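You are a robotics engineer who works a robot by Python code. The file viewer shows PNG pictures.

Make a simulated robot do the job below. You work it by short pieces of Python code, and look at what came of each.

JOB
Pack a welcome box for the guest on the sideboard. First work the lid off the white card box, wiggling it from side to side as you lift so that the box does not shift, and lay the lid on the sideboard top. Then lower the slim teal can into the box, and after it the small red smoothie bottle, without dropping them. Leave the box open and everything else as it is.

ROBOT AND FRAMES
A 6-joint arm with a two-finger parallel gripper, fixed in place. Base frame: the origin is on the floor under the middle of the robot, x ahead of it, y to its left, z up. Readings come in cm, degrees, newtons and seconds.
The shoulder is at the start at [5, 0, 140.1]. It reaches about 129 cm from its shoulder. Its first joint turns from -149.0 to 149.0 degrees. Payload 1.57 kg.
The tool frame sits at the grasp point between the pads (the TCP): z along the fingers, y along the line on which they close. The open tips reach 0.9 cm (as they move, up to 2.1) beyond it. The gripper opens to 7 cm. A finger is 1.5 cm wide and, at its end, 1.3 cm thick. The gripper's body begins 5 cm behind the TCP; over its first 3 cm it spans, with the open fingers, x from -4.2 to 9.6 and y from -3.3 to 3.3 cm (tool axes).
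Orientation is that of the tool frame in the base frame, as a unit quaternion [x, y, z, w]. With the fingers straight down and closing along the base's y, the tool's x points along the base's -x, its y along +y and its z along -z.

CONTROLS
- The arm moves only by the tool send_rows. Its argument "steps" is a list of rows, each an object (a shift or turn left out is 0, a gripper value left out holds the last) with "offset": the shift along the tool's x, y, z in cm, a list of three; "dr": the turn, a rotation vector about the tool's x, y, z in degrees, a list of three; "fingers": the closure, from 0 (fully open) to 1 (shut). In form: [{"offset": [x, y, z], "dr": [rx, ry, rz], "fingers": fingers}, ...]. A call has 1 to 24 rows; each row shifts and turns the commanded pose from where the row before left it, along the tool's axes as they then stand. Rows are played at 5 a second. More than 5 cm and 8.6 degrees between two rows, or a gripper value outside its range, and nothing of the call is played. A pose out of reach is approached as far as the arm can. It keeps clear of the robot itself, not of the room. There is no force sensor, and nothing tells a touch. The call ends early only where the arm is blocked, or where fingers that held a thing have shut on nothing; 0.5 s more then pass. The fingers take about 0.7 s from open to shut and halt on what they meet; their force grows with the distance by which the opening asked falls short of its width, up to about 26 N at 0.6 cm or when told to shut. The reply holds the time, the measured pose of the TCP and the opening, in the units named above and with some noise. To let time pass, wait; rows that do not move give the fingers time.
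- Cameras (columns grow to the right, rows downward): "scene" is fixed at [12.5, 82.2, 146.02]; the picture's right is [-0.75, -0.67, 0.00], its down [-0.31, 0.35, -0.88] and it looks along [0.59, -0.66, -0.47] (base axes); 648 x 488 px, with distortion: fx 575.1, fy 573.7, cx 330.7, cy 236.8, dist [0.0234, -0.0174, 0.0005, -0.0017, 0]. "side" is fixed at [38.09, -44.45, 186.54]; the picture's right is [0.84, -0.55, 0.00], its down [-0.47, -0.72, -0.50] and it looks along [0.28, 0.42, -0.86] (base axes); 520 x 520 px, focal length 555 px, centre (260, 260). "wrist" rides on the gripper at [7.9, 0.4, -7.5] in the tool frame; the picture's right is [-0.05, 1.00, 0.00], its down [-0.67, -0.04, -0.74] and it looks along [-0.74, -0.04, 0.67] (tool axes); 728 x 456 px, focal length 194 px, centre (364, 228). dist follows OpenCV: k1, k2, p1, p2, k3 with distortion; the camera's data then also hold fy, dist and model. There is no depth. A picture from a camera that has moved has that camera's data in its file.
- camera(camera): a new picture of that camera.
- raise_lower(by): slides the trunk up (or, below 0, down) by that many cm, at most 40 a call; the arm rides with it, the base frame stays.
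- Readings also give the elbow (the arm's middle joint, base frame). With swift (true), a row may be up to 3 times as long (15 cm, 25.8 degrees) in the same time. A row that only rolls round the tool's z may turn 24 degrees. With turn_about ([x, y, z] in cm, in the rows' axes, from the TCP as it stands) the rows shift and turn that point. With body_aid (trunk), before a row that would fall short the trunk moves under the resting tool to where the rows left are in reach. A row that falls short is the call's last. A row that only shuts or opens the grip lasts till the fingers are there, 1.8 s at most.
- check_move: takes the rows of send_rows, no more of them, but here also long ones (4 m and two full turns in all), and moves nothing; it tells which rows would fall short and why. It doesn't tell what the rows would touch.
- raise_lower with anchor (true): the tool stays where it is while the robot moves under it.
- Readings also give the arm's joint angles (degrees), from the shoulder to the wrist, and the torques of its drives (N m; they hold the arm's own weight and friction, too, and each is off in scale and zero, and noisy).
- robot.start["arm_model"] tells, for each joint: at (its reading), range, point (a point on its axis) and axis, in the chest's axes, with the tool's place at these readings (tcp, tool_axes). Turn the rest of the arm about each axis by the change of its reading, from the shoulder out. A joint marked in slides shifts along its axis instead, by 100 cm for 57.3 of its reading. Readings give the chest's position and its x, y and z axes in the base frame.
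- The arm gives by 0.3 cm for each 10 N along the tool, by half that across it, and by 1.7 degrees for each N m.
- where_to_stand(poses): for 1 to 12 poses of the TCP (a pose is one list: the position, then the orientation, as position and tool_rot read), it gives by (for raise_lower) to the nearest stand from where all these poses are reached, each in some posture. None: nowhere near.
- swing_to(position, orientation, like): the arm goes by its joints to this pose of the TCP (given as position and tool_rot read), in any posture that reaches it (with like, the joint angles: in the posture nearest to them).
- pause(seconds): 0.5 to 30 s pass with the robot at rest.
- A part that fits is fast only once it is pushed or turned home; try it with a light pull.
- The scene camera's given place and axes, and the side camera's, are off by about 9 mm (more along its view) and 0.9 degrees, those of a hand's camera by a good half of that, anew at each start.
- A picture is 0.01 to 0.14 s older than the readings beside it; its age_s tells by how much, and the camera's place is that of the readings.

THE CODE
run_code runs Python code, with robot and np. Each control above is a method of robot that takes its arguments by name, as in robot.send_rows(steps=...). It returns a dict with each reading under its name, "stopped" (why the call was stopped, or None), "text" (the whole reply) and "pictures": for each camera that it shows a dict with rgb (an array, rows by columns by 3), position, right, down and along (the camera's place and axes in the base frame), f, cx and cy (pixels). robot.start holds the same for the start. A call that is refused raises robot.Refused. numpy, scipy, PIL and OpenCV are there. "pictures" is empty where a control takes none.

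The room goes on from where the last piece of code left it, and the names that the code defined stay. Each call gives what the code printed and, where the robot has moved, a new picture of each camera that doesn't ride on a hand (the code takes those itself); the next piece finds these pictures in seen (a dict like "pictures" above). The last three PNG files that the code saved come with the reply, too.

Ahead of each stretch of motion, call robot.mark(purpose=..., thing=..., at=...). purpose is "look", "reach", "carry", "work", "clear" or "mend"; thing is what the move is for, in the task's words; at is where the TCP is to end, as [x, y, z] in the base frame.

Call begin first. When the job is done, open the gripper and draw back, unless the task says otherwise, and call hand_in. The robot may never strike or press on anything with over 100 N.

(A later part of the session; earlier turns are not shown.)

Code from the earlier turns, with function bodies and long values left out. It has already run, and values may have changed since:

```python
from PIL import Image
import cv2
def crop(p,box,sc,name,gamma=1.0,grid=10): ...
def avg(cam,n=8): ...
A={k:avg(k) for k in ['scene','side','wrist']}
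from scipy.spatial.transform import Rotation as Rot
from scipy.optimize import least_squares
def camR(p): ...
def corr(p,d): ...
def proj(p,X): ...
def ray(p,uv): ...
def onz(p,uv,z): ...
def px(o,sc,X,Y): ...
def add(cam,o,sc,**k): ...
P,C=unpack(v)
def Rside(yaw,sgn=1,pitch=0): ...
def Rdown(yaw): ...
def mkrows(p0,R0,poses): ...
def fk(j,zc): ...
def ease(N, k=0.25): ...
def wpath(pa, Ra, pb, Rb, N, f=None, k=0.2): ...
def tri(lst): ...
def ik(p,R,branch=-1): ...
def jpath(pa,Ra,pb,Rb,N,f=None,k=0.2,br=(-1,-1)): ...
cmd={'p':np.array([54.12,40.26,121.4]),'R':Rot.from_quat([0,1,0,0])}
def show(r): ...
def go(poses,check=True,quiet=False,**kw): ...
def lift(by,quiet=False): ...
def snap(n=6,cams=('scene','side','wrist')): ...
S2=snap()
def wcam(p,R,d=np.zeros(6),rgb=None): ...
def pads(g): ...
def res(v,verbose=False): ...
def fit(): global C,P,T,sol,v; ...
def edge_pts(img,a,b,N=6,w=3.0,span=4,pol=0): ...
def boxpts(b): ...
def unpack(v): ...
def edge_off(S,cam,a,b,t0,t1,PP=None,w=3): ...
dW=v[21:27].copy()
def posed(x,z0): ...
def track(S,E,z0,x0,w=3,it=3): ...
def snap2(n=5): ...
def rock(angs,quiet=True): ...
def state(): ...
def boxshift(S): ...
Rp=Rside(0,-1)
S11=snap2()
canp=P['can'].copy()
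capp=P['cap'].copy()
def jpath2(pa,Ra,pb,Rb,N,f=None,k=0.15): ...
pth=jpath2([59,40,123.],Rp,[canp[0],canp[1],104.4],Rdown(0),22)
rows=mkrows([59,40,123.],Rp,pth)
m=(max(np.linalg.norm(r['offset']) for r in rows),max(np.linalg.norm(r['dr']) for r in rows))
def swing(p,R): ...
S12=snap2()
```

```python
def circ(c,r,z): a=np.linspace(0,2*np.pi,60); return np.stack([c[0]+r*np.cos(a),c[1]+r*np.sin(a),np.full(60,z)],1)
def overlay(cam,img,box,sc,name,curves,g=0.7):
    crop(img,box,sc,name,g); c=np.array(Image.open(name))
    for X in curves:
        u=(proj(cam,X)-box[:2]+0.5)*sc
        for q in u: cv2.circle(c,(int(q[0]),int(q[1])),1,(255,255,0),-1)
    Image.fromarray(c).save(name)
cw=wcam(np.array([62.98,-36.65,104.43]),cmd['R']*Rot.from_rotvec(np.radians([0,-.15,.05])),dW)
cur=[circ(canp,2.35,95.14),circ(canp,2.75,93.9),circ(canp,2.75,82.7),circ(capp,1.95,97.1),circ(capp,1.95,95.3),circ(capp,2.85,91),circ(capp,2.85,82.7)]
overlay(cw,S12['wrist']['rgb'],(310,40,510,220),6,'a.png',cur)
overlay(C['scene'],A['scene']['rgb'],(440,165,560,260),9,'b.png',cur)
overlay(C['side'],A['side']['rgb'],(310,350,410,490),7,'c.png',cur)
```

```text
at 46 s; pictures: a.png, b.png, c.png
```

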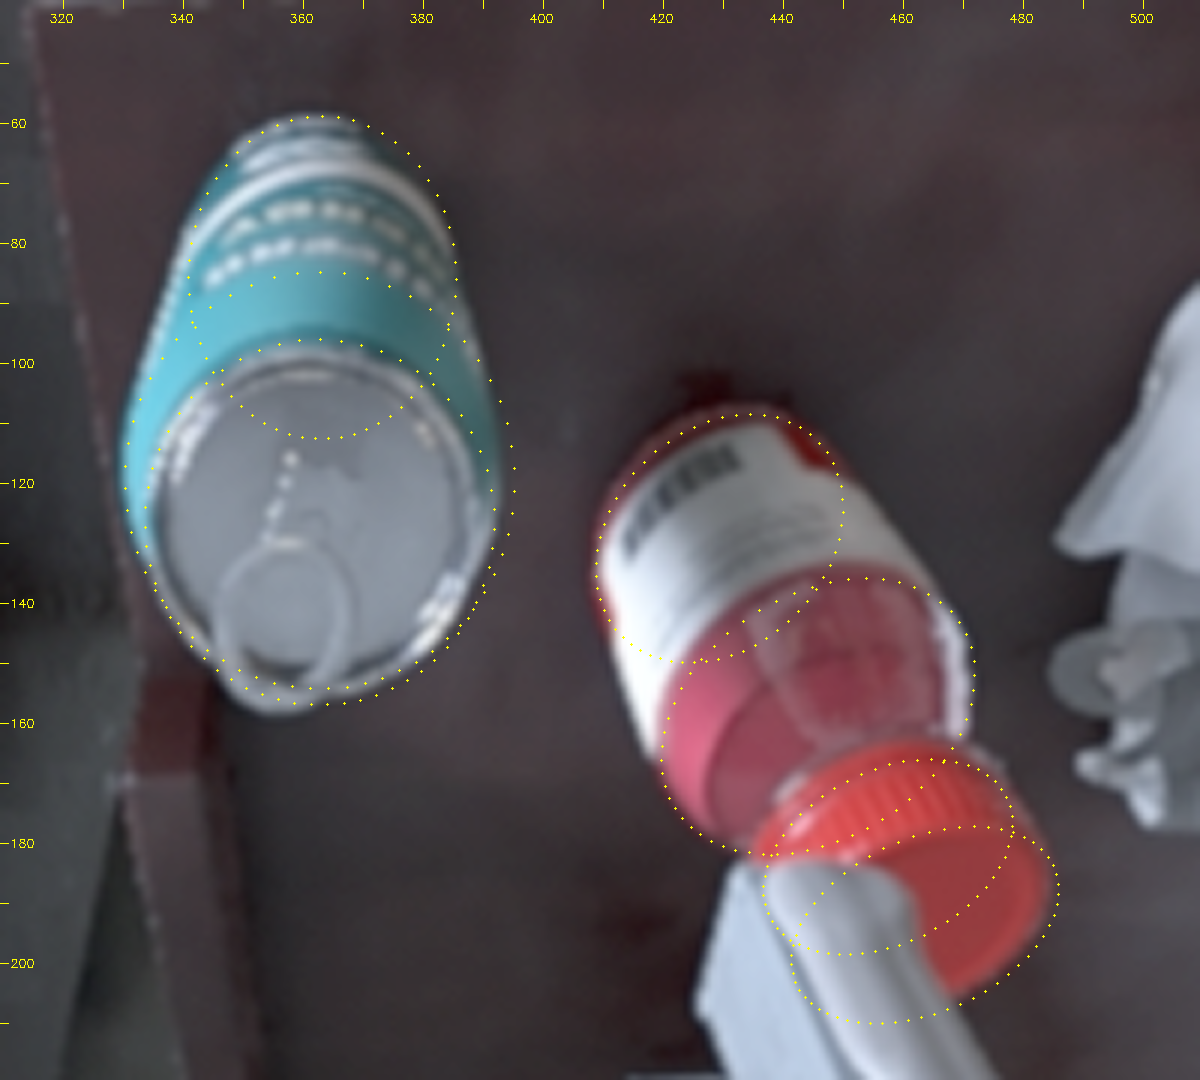

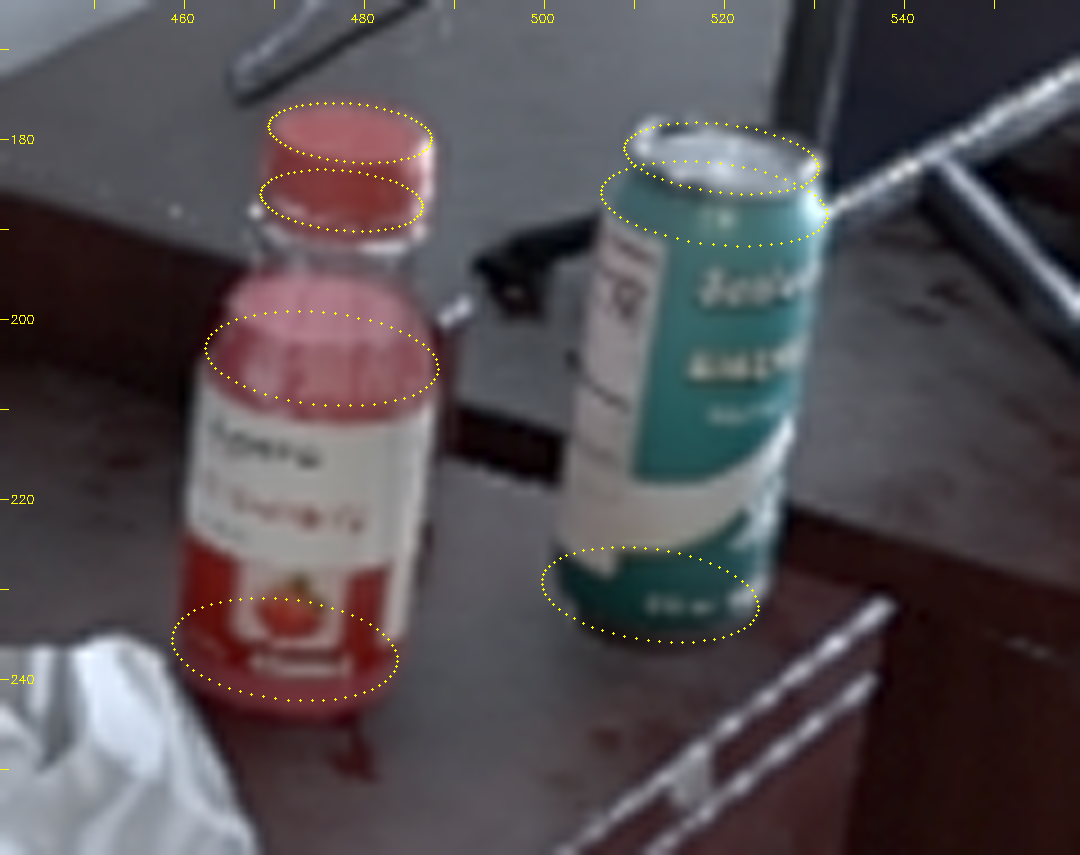

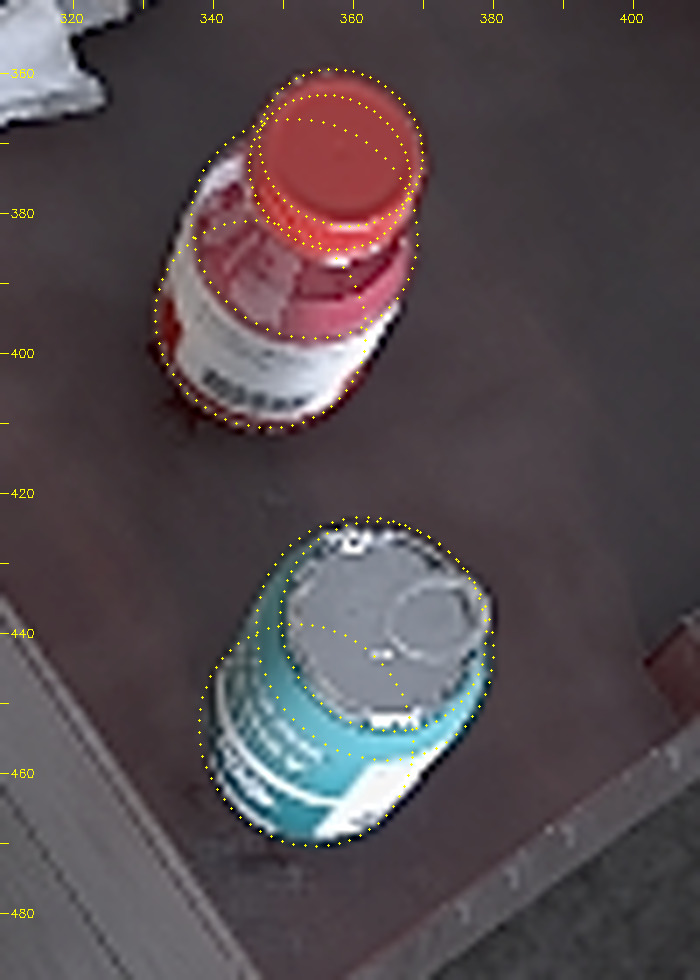

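```python
r=lift(92.7-cmd['p'][2])
r=go([(cmd['p'],cmd['R'],0.38)],check=False)
S13=snap2()
assert 4.9<r['opening']<5.7
bc=np.array([85.33,6.68,0]); ex=np.array([np.cos(np.radians(7.1)),np.sin(np.radians(7.1)),0])
pcan=bc+4.2*ex; pbot=bc-3.8*ex
robot.mark(purpose='carry',thing='slim teal can',at=[float(pcan[0]),float(pcan[1]),92.9])
r=lift(19.5)
S14=snap2()
crop(S13['wrist'],(230,0,500,330),3,'a.png',0.7)
crop(S14['wrist'],(230,0,500,330),3,'b.png',0.7)
```

```text
t 47.4 pos [62.82, -36.52, 92.53] cmd [ 62.93 -36.64  92.7 ] rot err(tool) [ 0.   -0.11  0.11] open 7.02 stopped None
  j [32.3, 0.0, 6.1, 5.6, 0.1, -89.8, -32.2] tq [0.03, 0.02, -0.07, -0.33, 0.0, 0.02, 0.0] chest [-0.03, -0.05, 111.16]
t 48.1 pos [62.89, -36.63, 92.71] cmd [ 62.93 -36.64  92.7 ] rot err(tool) [ 0.11 -0.11  0.11] open 4.27 stopped None
  j [32.3, 0.0, 6.1, 5.6, 0.1, -89.8, -32.2] tq [-0.17, 0.02, 0.24, -0.06, 0.02, -0.01, 0.0] chest [0.11, -0.01, 111.36]
Traceback (most recent call last):
  File "code32", line 5, in <module>
    assert 4.9<r['opening']<5.7
           ^^^^^^^^^^^^^^^^^^^^
AssertionError
at 48 s; pictures: scene, side
```

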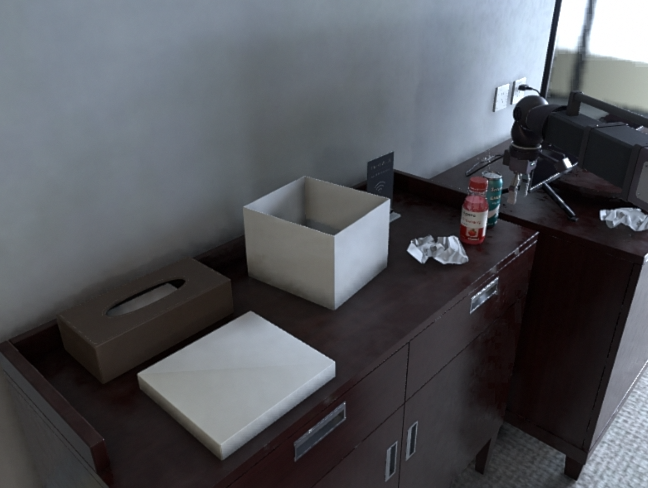

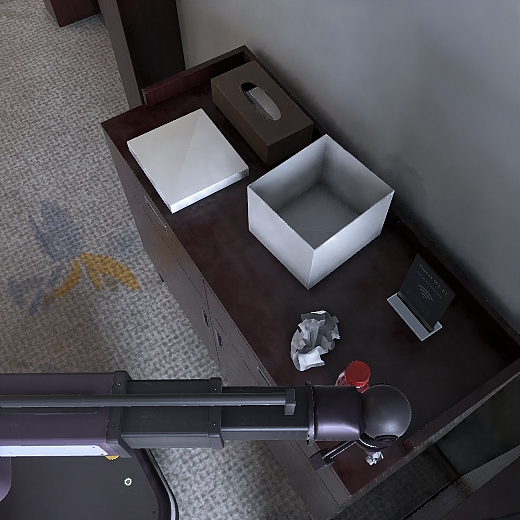

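```python
S14=snap2()
Image.fromarray((255*(S14['wrist']['rgb']/255)**0.7).astype(np.uint8)).resize((1456,912),Image.LANCZOS).save('w.png')
crop(S14['scene'],(440,120,590,260),7,'a.png',0.6)
crop(S13['wrist'],(230,0,500,330),3,'b.png',0.7)
print(np.abs(S14['wrist']['rgb'].astype(float)-S13['wrist']['rgb']).max())
```

```text
9.0
at 48 s; pictures: w.png, a.png, b.png
```

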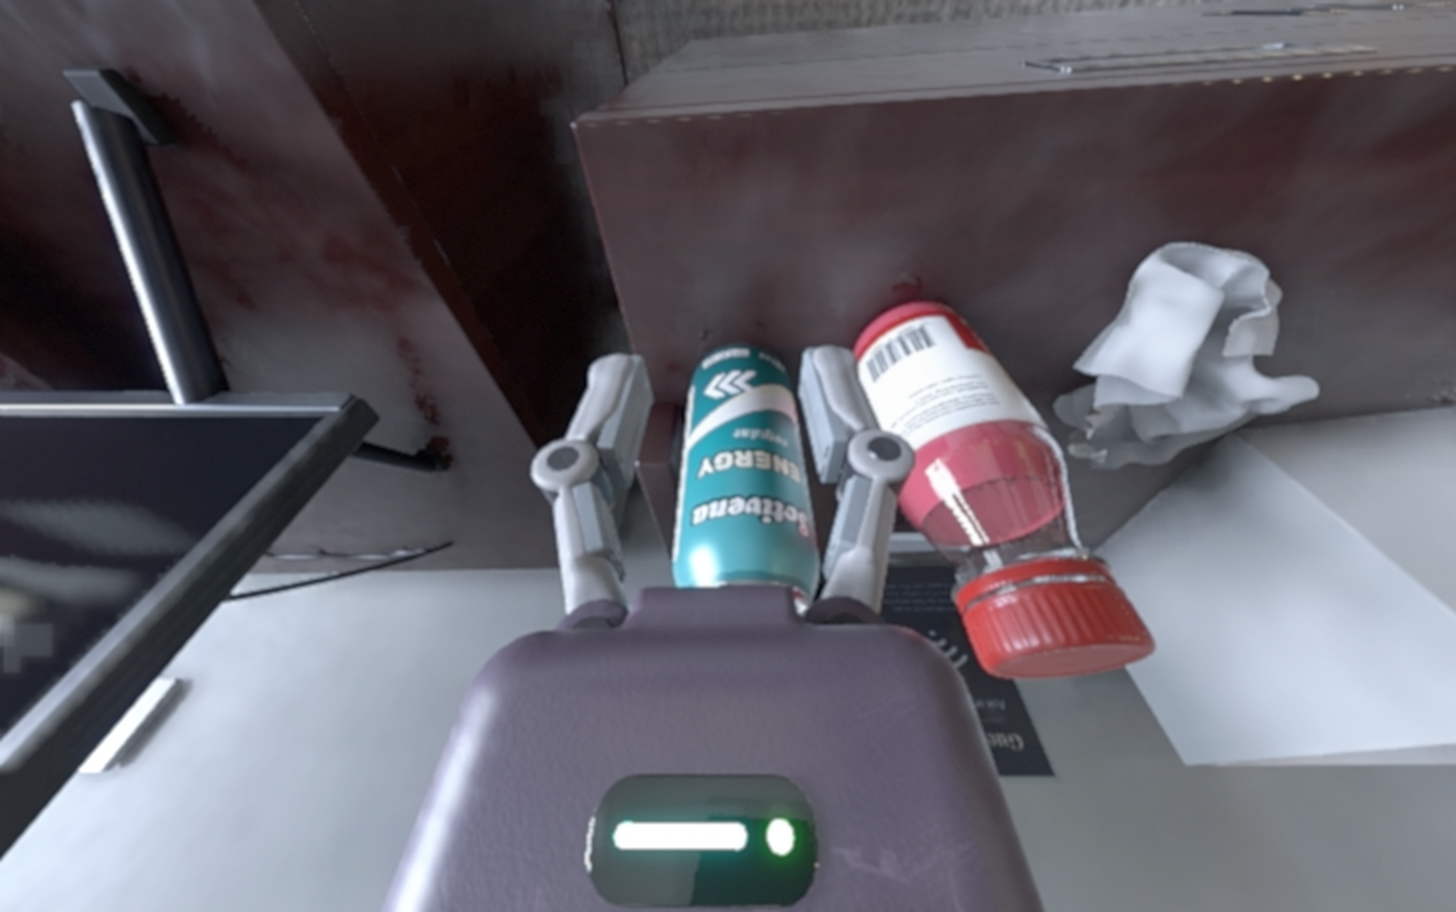

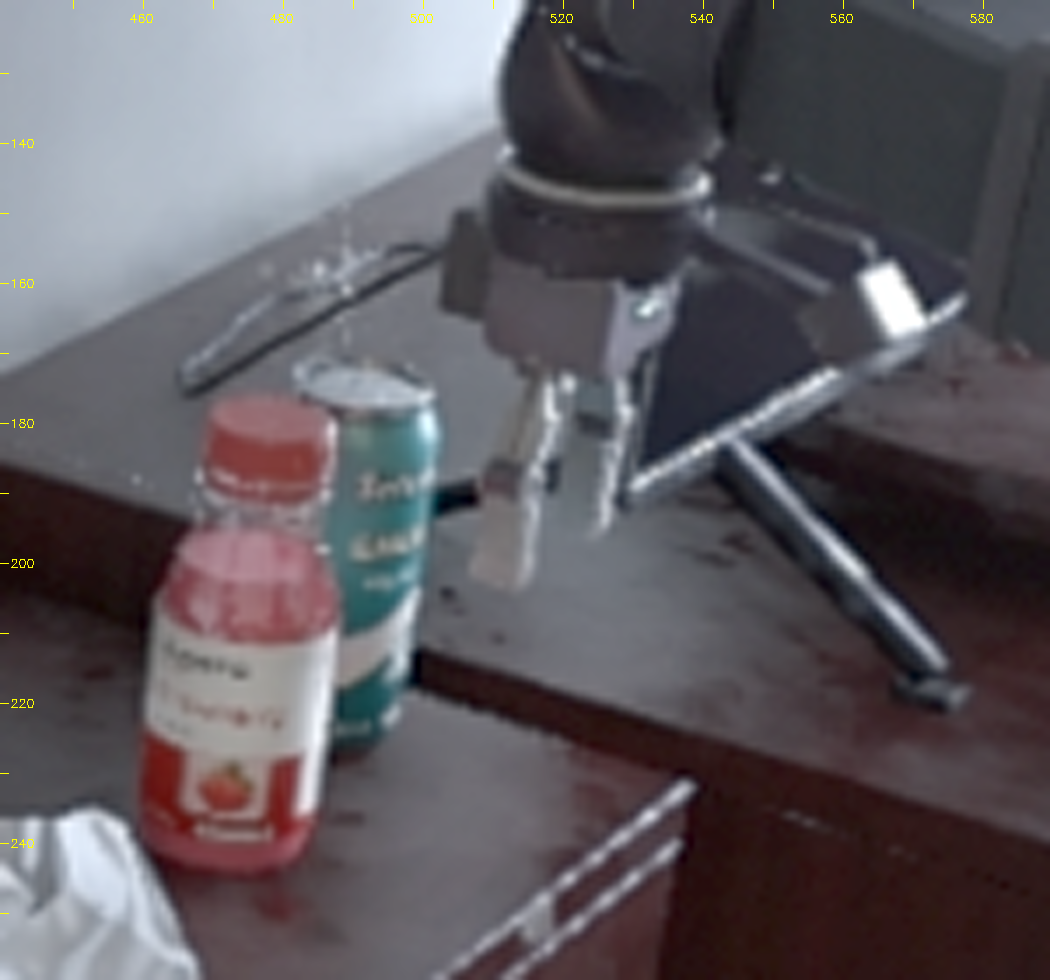

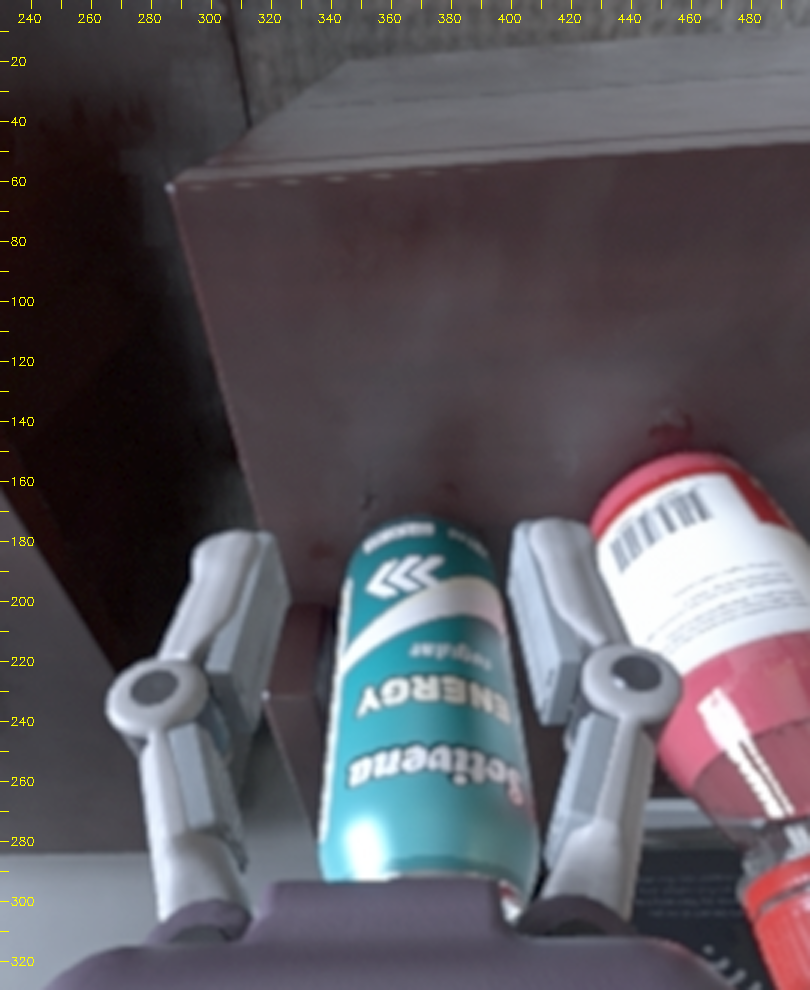

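```python
c2=onz(C['scene'],px((440,120),7,364,383),95.14); print(c2)
cw=wcam(np.array([62.9,-36.62,92.66]),cmd['R']*Rot.from_rotvec(np.radians([0.05,-.11,.1])),dW)
def cylfit(cam,img,edges,x0,r=2.67,extra=[]):
    pts=[q for a,b in edges for q in edge_pts(img,a,b,N=4,w=3,span=2)]
    def rs(x):
        o=[]
        for q in pts:
            d=ray(cam,q)[:2]; d/=np.linalg.norm(d); w=x[:2]-cam['position'][:2]; o.append(abs(d[0]*w[1]-d[1]*w[0])-r)
        return o
    so=least_squares(rs,x0[:2]); return so.x,np.round(so.fun,2)
print(cylfit(cw,S14['wrist']['rgb'],[((343.5,205),(336.5,275)),((395,190),(406.5,258))],c2))
c3=np.array([70.9,-35.95,95.14])
cur=[circ(c3,2.3,95.14),circ(c3,2.67,93.9),circ(c3,2.67,82.7),circ(capp,1.95,97.1),circ(capp,1.95,95.3),circ(capp,2.85,91),circ(capp,2.85,82.7)]
overlay(cw,S14['wrist']['rgb'],(300,130,600,350),4,'a.png',cur)
overlay(C['scene'],S14['scene']['rgb'],(440,150,560,260),8,'b.png',cur)
```

```text
[ 70.03 -36.71  95.14]
(array([ 69.25, -36.18]), array([ 0.03,  0.  , -0.02, -0.02,  0.23, -0.05, -0.1 , -0.1 ]))
at 48 s; pictures: a.png, b.png
```

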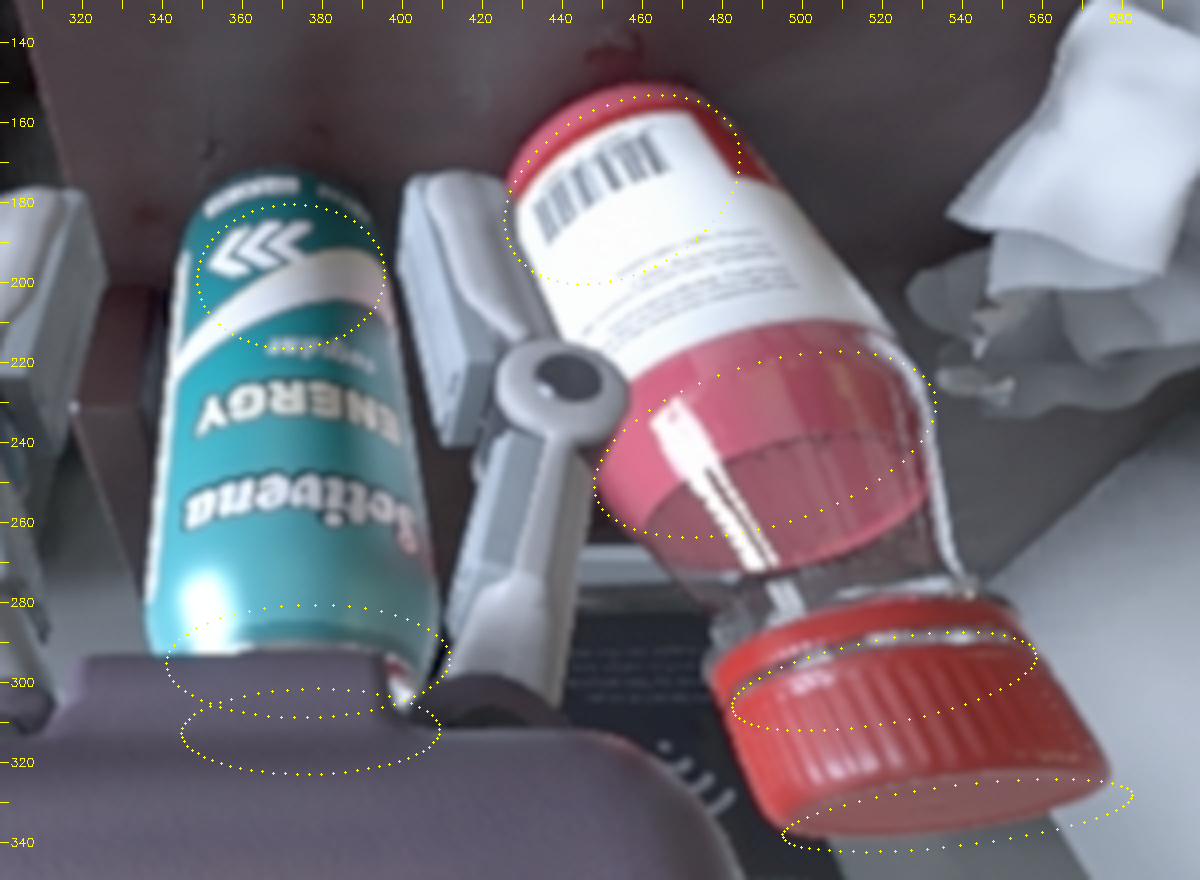

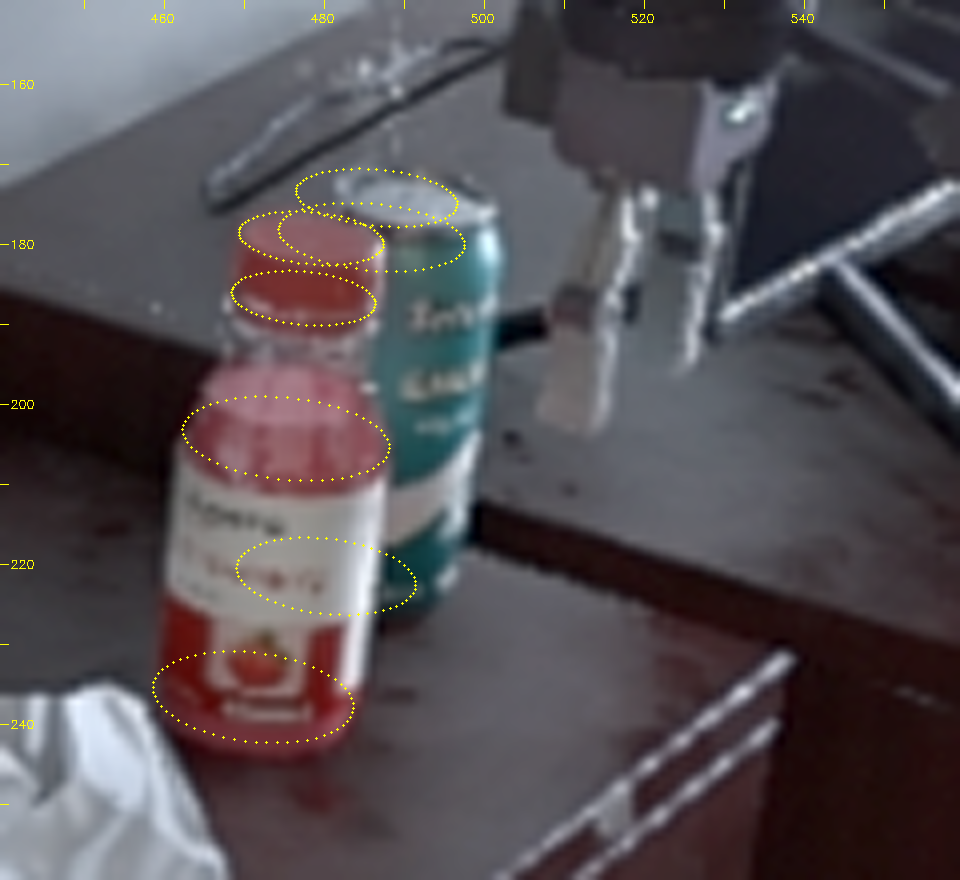

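```python
c3=np.array([69.8,-36.25,95.1]); cap2=np.array([68.4,-27.55,97.0])
cw=wcam(np.array([62.9,-36.62,92.75]),cmd['R']*Rot.from_rotvec(np.radians([0.05,-.11,.1])),dW)
cur=[circ(c3,2.3,95.1),circ(c3,2.67,93.6),circ(c3,2.67,82.7),circ(cap2,1.95,97.0),circ(cap2,1.95,95.3),circ(cap2,2.85,90.7),circ(cap2,2.85,82.7)]
overlay(cw,S14['wrist']['rgb'],(300,130,600,350),4,'a.png',cur)
overlay(C['scene'],S14['scene']['rgb'],(440,150,560,260),8,'b.png',cur)
```

```text
at 48 s; pictures: a.png, b.png
```

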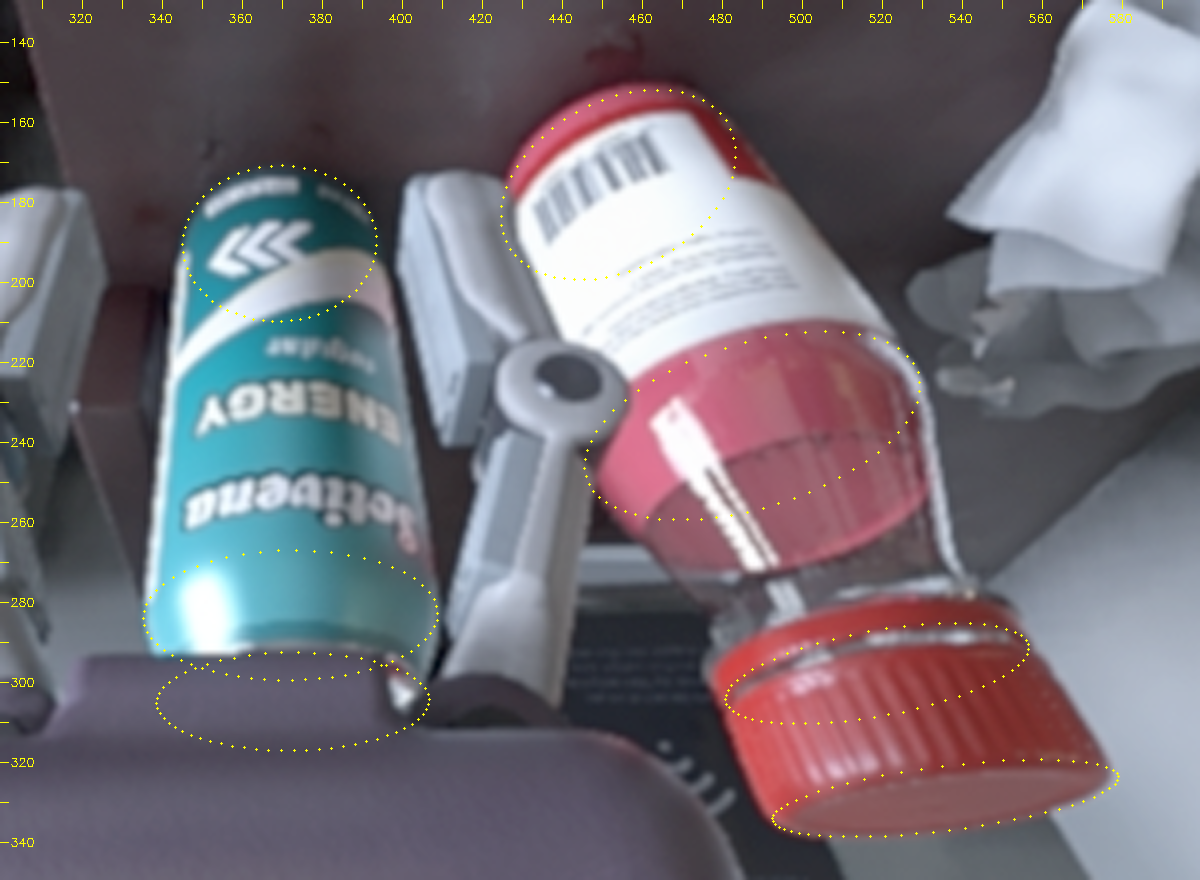

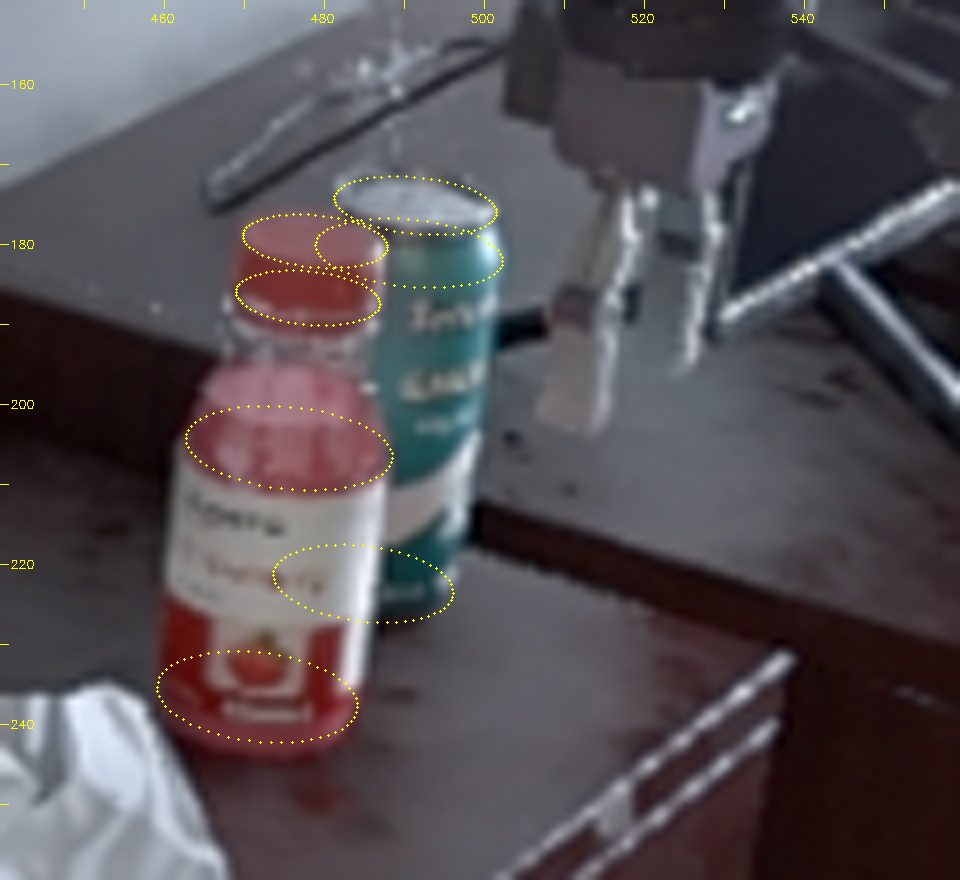

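```python
robot.mark(purpose='mend',thing='slim teal can',at=[69.75,-36.27,92.7])
r=go(wpath(cmd['p'],cmd['R'],[69.75,-36.27,92.7],Rdown(0),8,f=(0,0),k=0.45))
S15=snap2()
cw=wcam(np.array(r['position']),cmd['R'],dW)
overlay(cw,S15['wrist']['rgb'],(220,30,660,330),3,'a.png',cur)
```

```text
t 50.0 pos [69.8, -36.35, 92.72] cmd [ 69.75 -36.27  92.7 ] rot err(tool) [ 0.11 -0.11  0.11] open 7.0 stopped None
  j [29.3, 0.0, 7.7, 7.3, 0.1, -89.8, -29.2] tq [-0.33, 0.02, -0.19, -0.47, 0.04, 0.06, 0.02] chest [0.12, -0.01, 111.36]
at 50 s; pictures: scene, side, a.png
```

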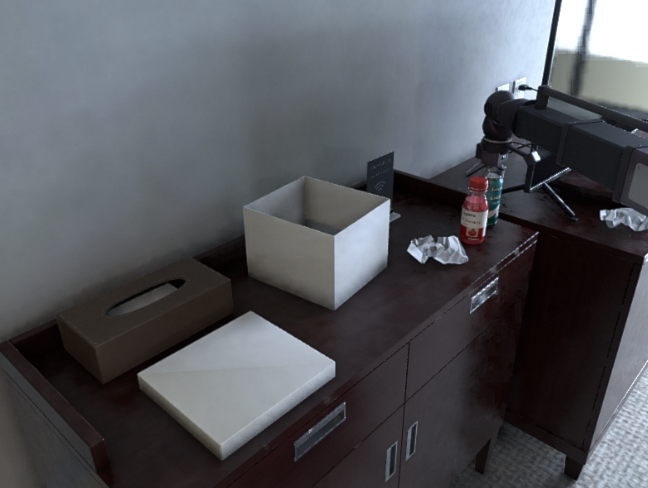

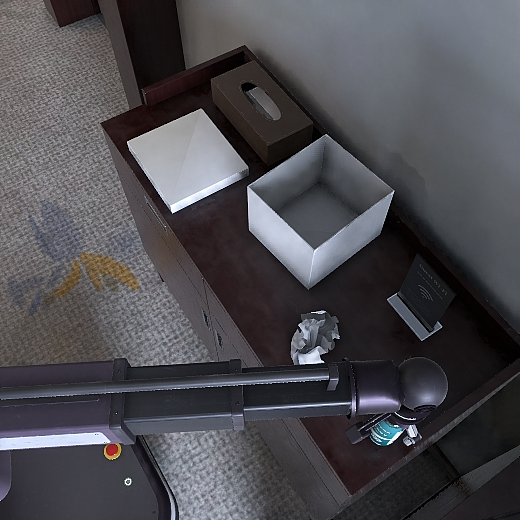

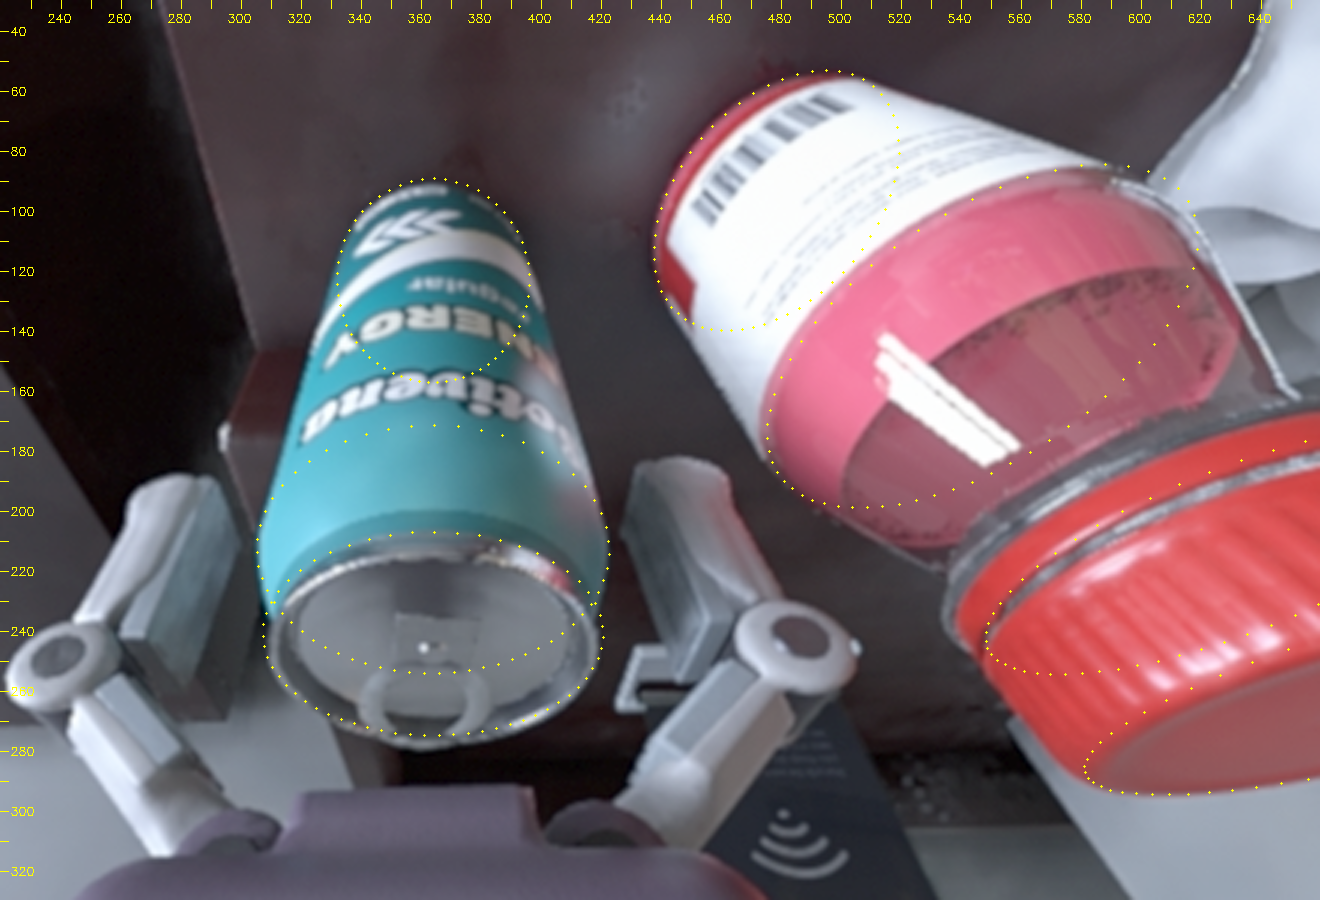

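```python
ct=C['tool']
def onx(uv,x): d=ray(ct,uv); return ct['position']+d*(x-ct['position'][0])/d[0]
crop(S2['wrist'],(255,200,330,300),10,'a.png',0.7)
for nm,o,sc,pts in [('4.66',(250,140),5,[(212,507),(250,668),(902,490),(862,655),(131,450),(987,428)]),('6.95',(200,160),4,[(247,378),(322,482),(1060,360),(960,462),(158,353),(1146,328)])]:
    print(nm,[onx(px(o,sc,*q),0.7 if i<4 else 1.0)[1:] for i,q in enumerate(pts)])
```

```text
4.66 [array([-2.69, -2.45]), array([-2.07, -3.86]), array([ 2.65, -2.47]), array([ 2.07, -3.86]), array([-3.32, -2.09]), array([ 3.3 , -2.13])]
6.95 [array([-3.7 , -3.03]), array([-2.68, -4.1 ]), array([ 3.74, -3.06]), array([ 2.61, -4.04]), array([-4.43, -2.94]), array([ 4.41, -2.95])]
at 50 s; pictures: a.png
```

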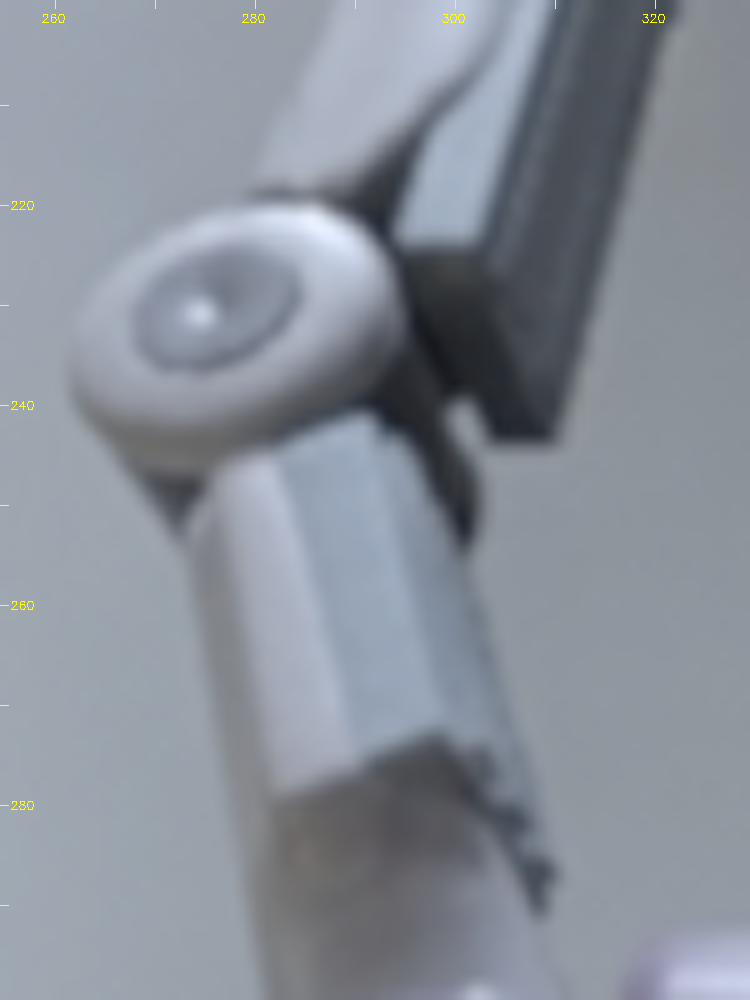

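```python
r=go([(cmd['p'],cmd['R'],0.35)],check=False)
S16=snap2()
crop(S16['wrist'],(230,0,500,330),3,'a.png',0.7)
bc=np.array([85.33,6.68,0]); ex=np.array([np.cos(np.radians(7.1)),np.sin(np.radians(7.1)),0])
pcan=bc+4.2*ex; pbot=bc-3.8*ex
if 4.95<r['opening']<5.7:
    robot.mark(purpose='carry',thing='slim teal can',at=[float(pcan[0]),float(pcan[1]),92.9])
    r=lift(20.0)
    S17=snap2()
    crop(S17['wrist'],(230,0,500,330),3,'b.png',0.7)
```

```text
t 51.2 pos [69.78, -36.31, 92.74] cmd [ 69.75 -36.27  92.7 ] rot err(tool) [ 0.11 -0.23  0.11] open 5.22 stopped None
  j [29.3, 0.0, 7.7, 7.3, 0.1, -89.7, -29.1] tq [-0.05, 0.03, -0.03, -0.35, -0.17, -0.03, 0.01] chest [0.1, 0.0, 111.36]
t 53.9 pos [69.71, -36.42, 112.86] cmd [ 69.75 -36.27 112.7 ] rot err(tool) [ 0.   -0.11  0.11] open 5.22 stopped None
  j [29.3, 0.0, 7.7, 7.3, 0.1, -89.8, -29.2] tq [-0.21, 0.02, 0.37, 0.04, -0.02, 0.01, 0.0] chest [-0.07, 0.04, 131.43]
at 54 s; pictures: scene, side, a.png, b.png
```

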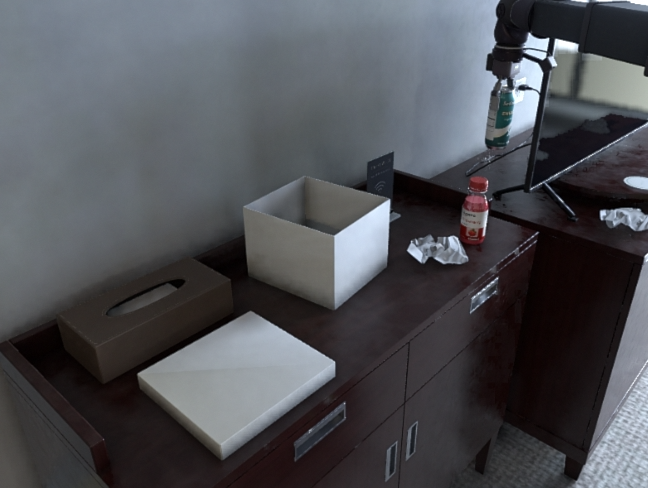

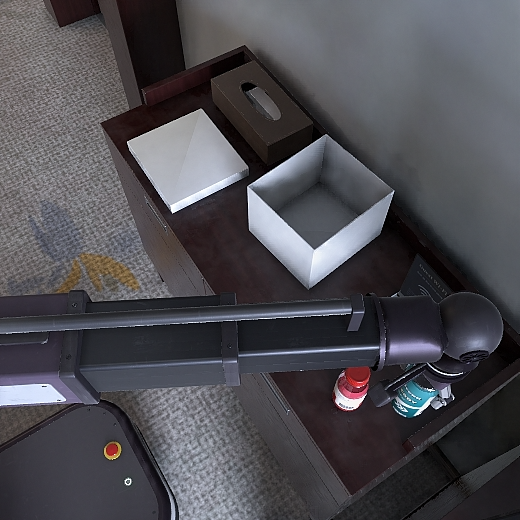

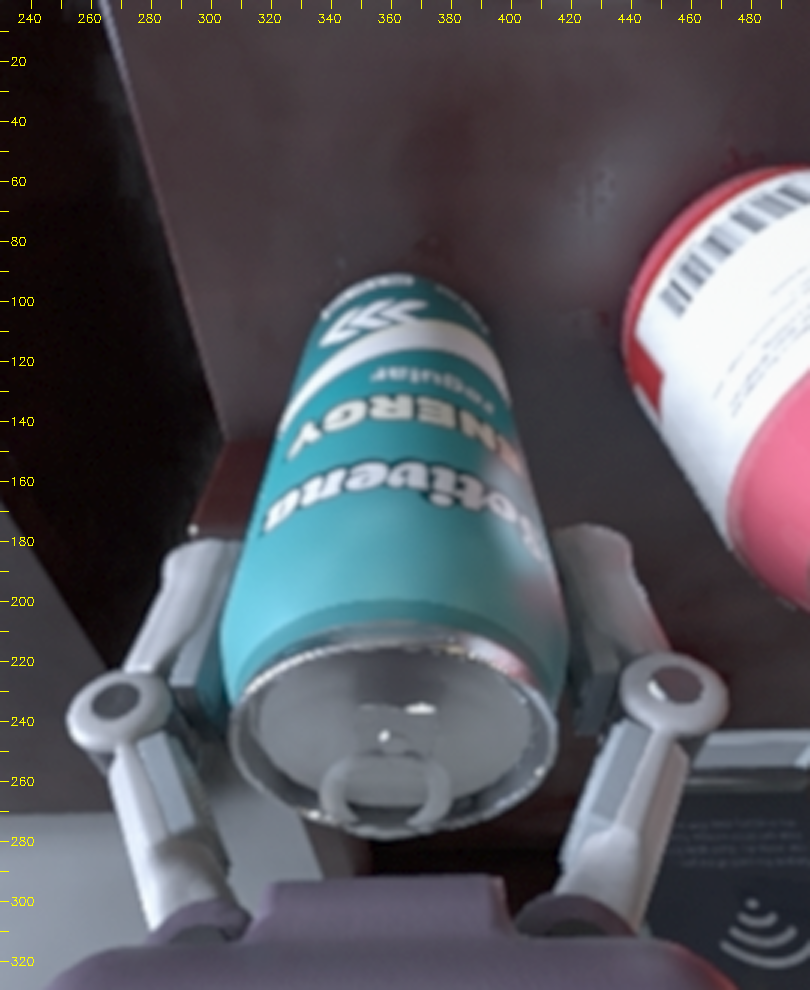

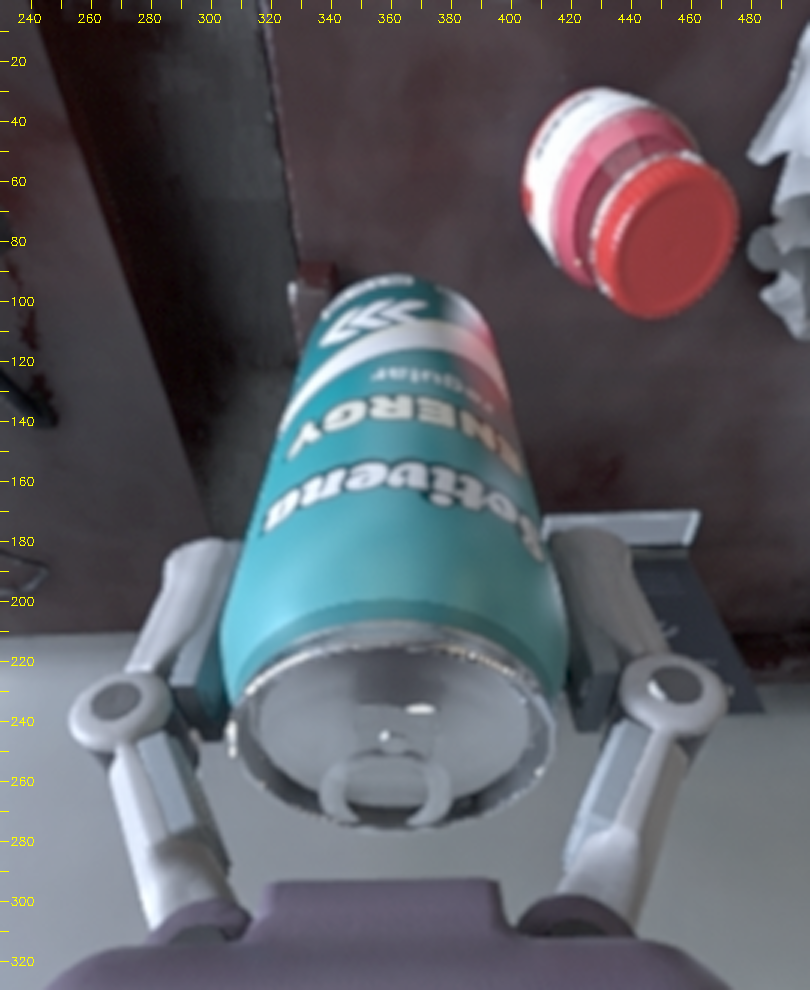

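```python
def level_go(pxy,R,N,f=None,k=0.3):
    base=wpath(cmd['p'],cmd['R'],[pxy[0],pxy[1],cmd['p'][2]],R,N,f=f,k=k); e=ease(N,k); ok=[]
    def pl(dz): return [(q[0]+[0,0,dz*t],q[1],q[2]) for q,t in zip(base,e)]
    for dz in np.arange(-0.5,0.51,0.1):
        if 'every row is in reach' in robot.check_move(steps=mkrows(cmd['p'],cmd['R'],pl(dz)))['text']: ok.append(dz)
    print('ok dz',np.array(ok)); assert ok
    z=cmd['p'][2]; r=go(pl(float(np.median(ok)))); cmd['p'][2]=z; return r
r=level_go(pcan,Rdown(7.1),15)
S18=snap2()
cw=wcam(np.array(r['position']),cmd['R'],dW)
ey=np.array([-ex[1],ex[0],0])
def rect(hx,hy,z):
    c=[bc+a*hx*ex+b*hy*ey+[0,0,z] for a,b in [(1,1),(1,-1),(-1,-1),(-1,1),(1,1)]]
    return np.vstack([np.linspace(a,b,40) for a,b in zip(c,c[1:])])
def vis(cam,X): return X[((X-cam['position'])@cam['along'])>3]
overlay(cw,S18['wrist']['rgb'],(100,0,640,330),2.5,'a.png',[vis(cw,rect(10.97,9.96,98.1)),vis(cw,rect(10.77,9.76,82.1))])
overlay(C['side'],S11['side']['rgb'],(235,120,405,300),6,'b.png',[rect(10.97,9.96,98.1),rect(10.77,9.76,82.1)],g=1.0)
```

```text
ok dz [-0.2 -0.1 -0.   0.1]
t 57.1 pos [89.54, 6.9, 112.68] cmd [ 89.5    7.2  112.65] rot err(tool) [-0.01  0.23  0.33] open 5.22 stopped None
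  j [-4.7, 0.0, 10.7, 10.3, -0.1, -90.2, -2.0] tq [0.59, 0.02, -0.15, -0.46, 0.06, 0.07, 0.01] chest [0.07, 0.02, 131.28]
at 57 s; pictures: scene, side, a.png, b.png
```

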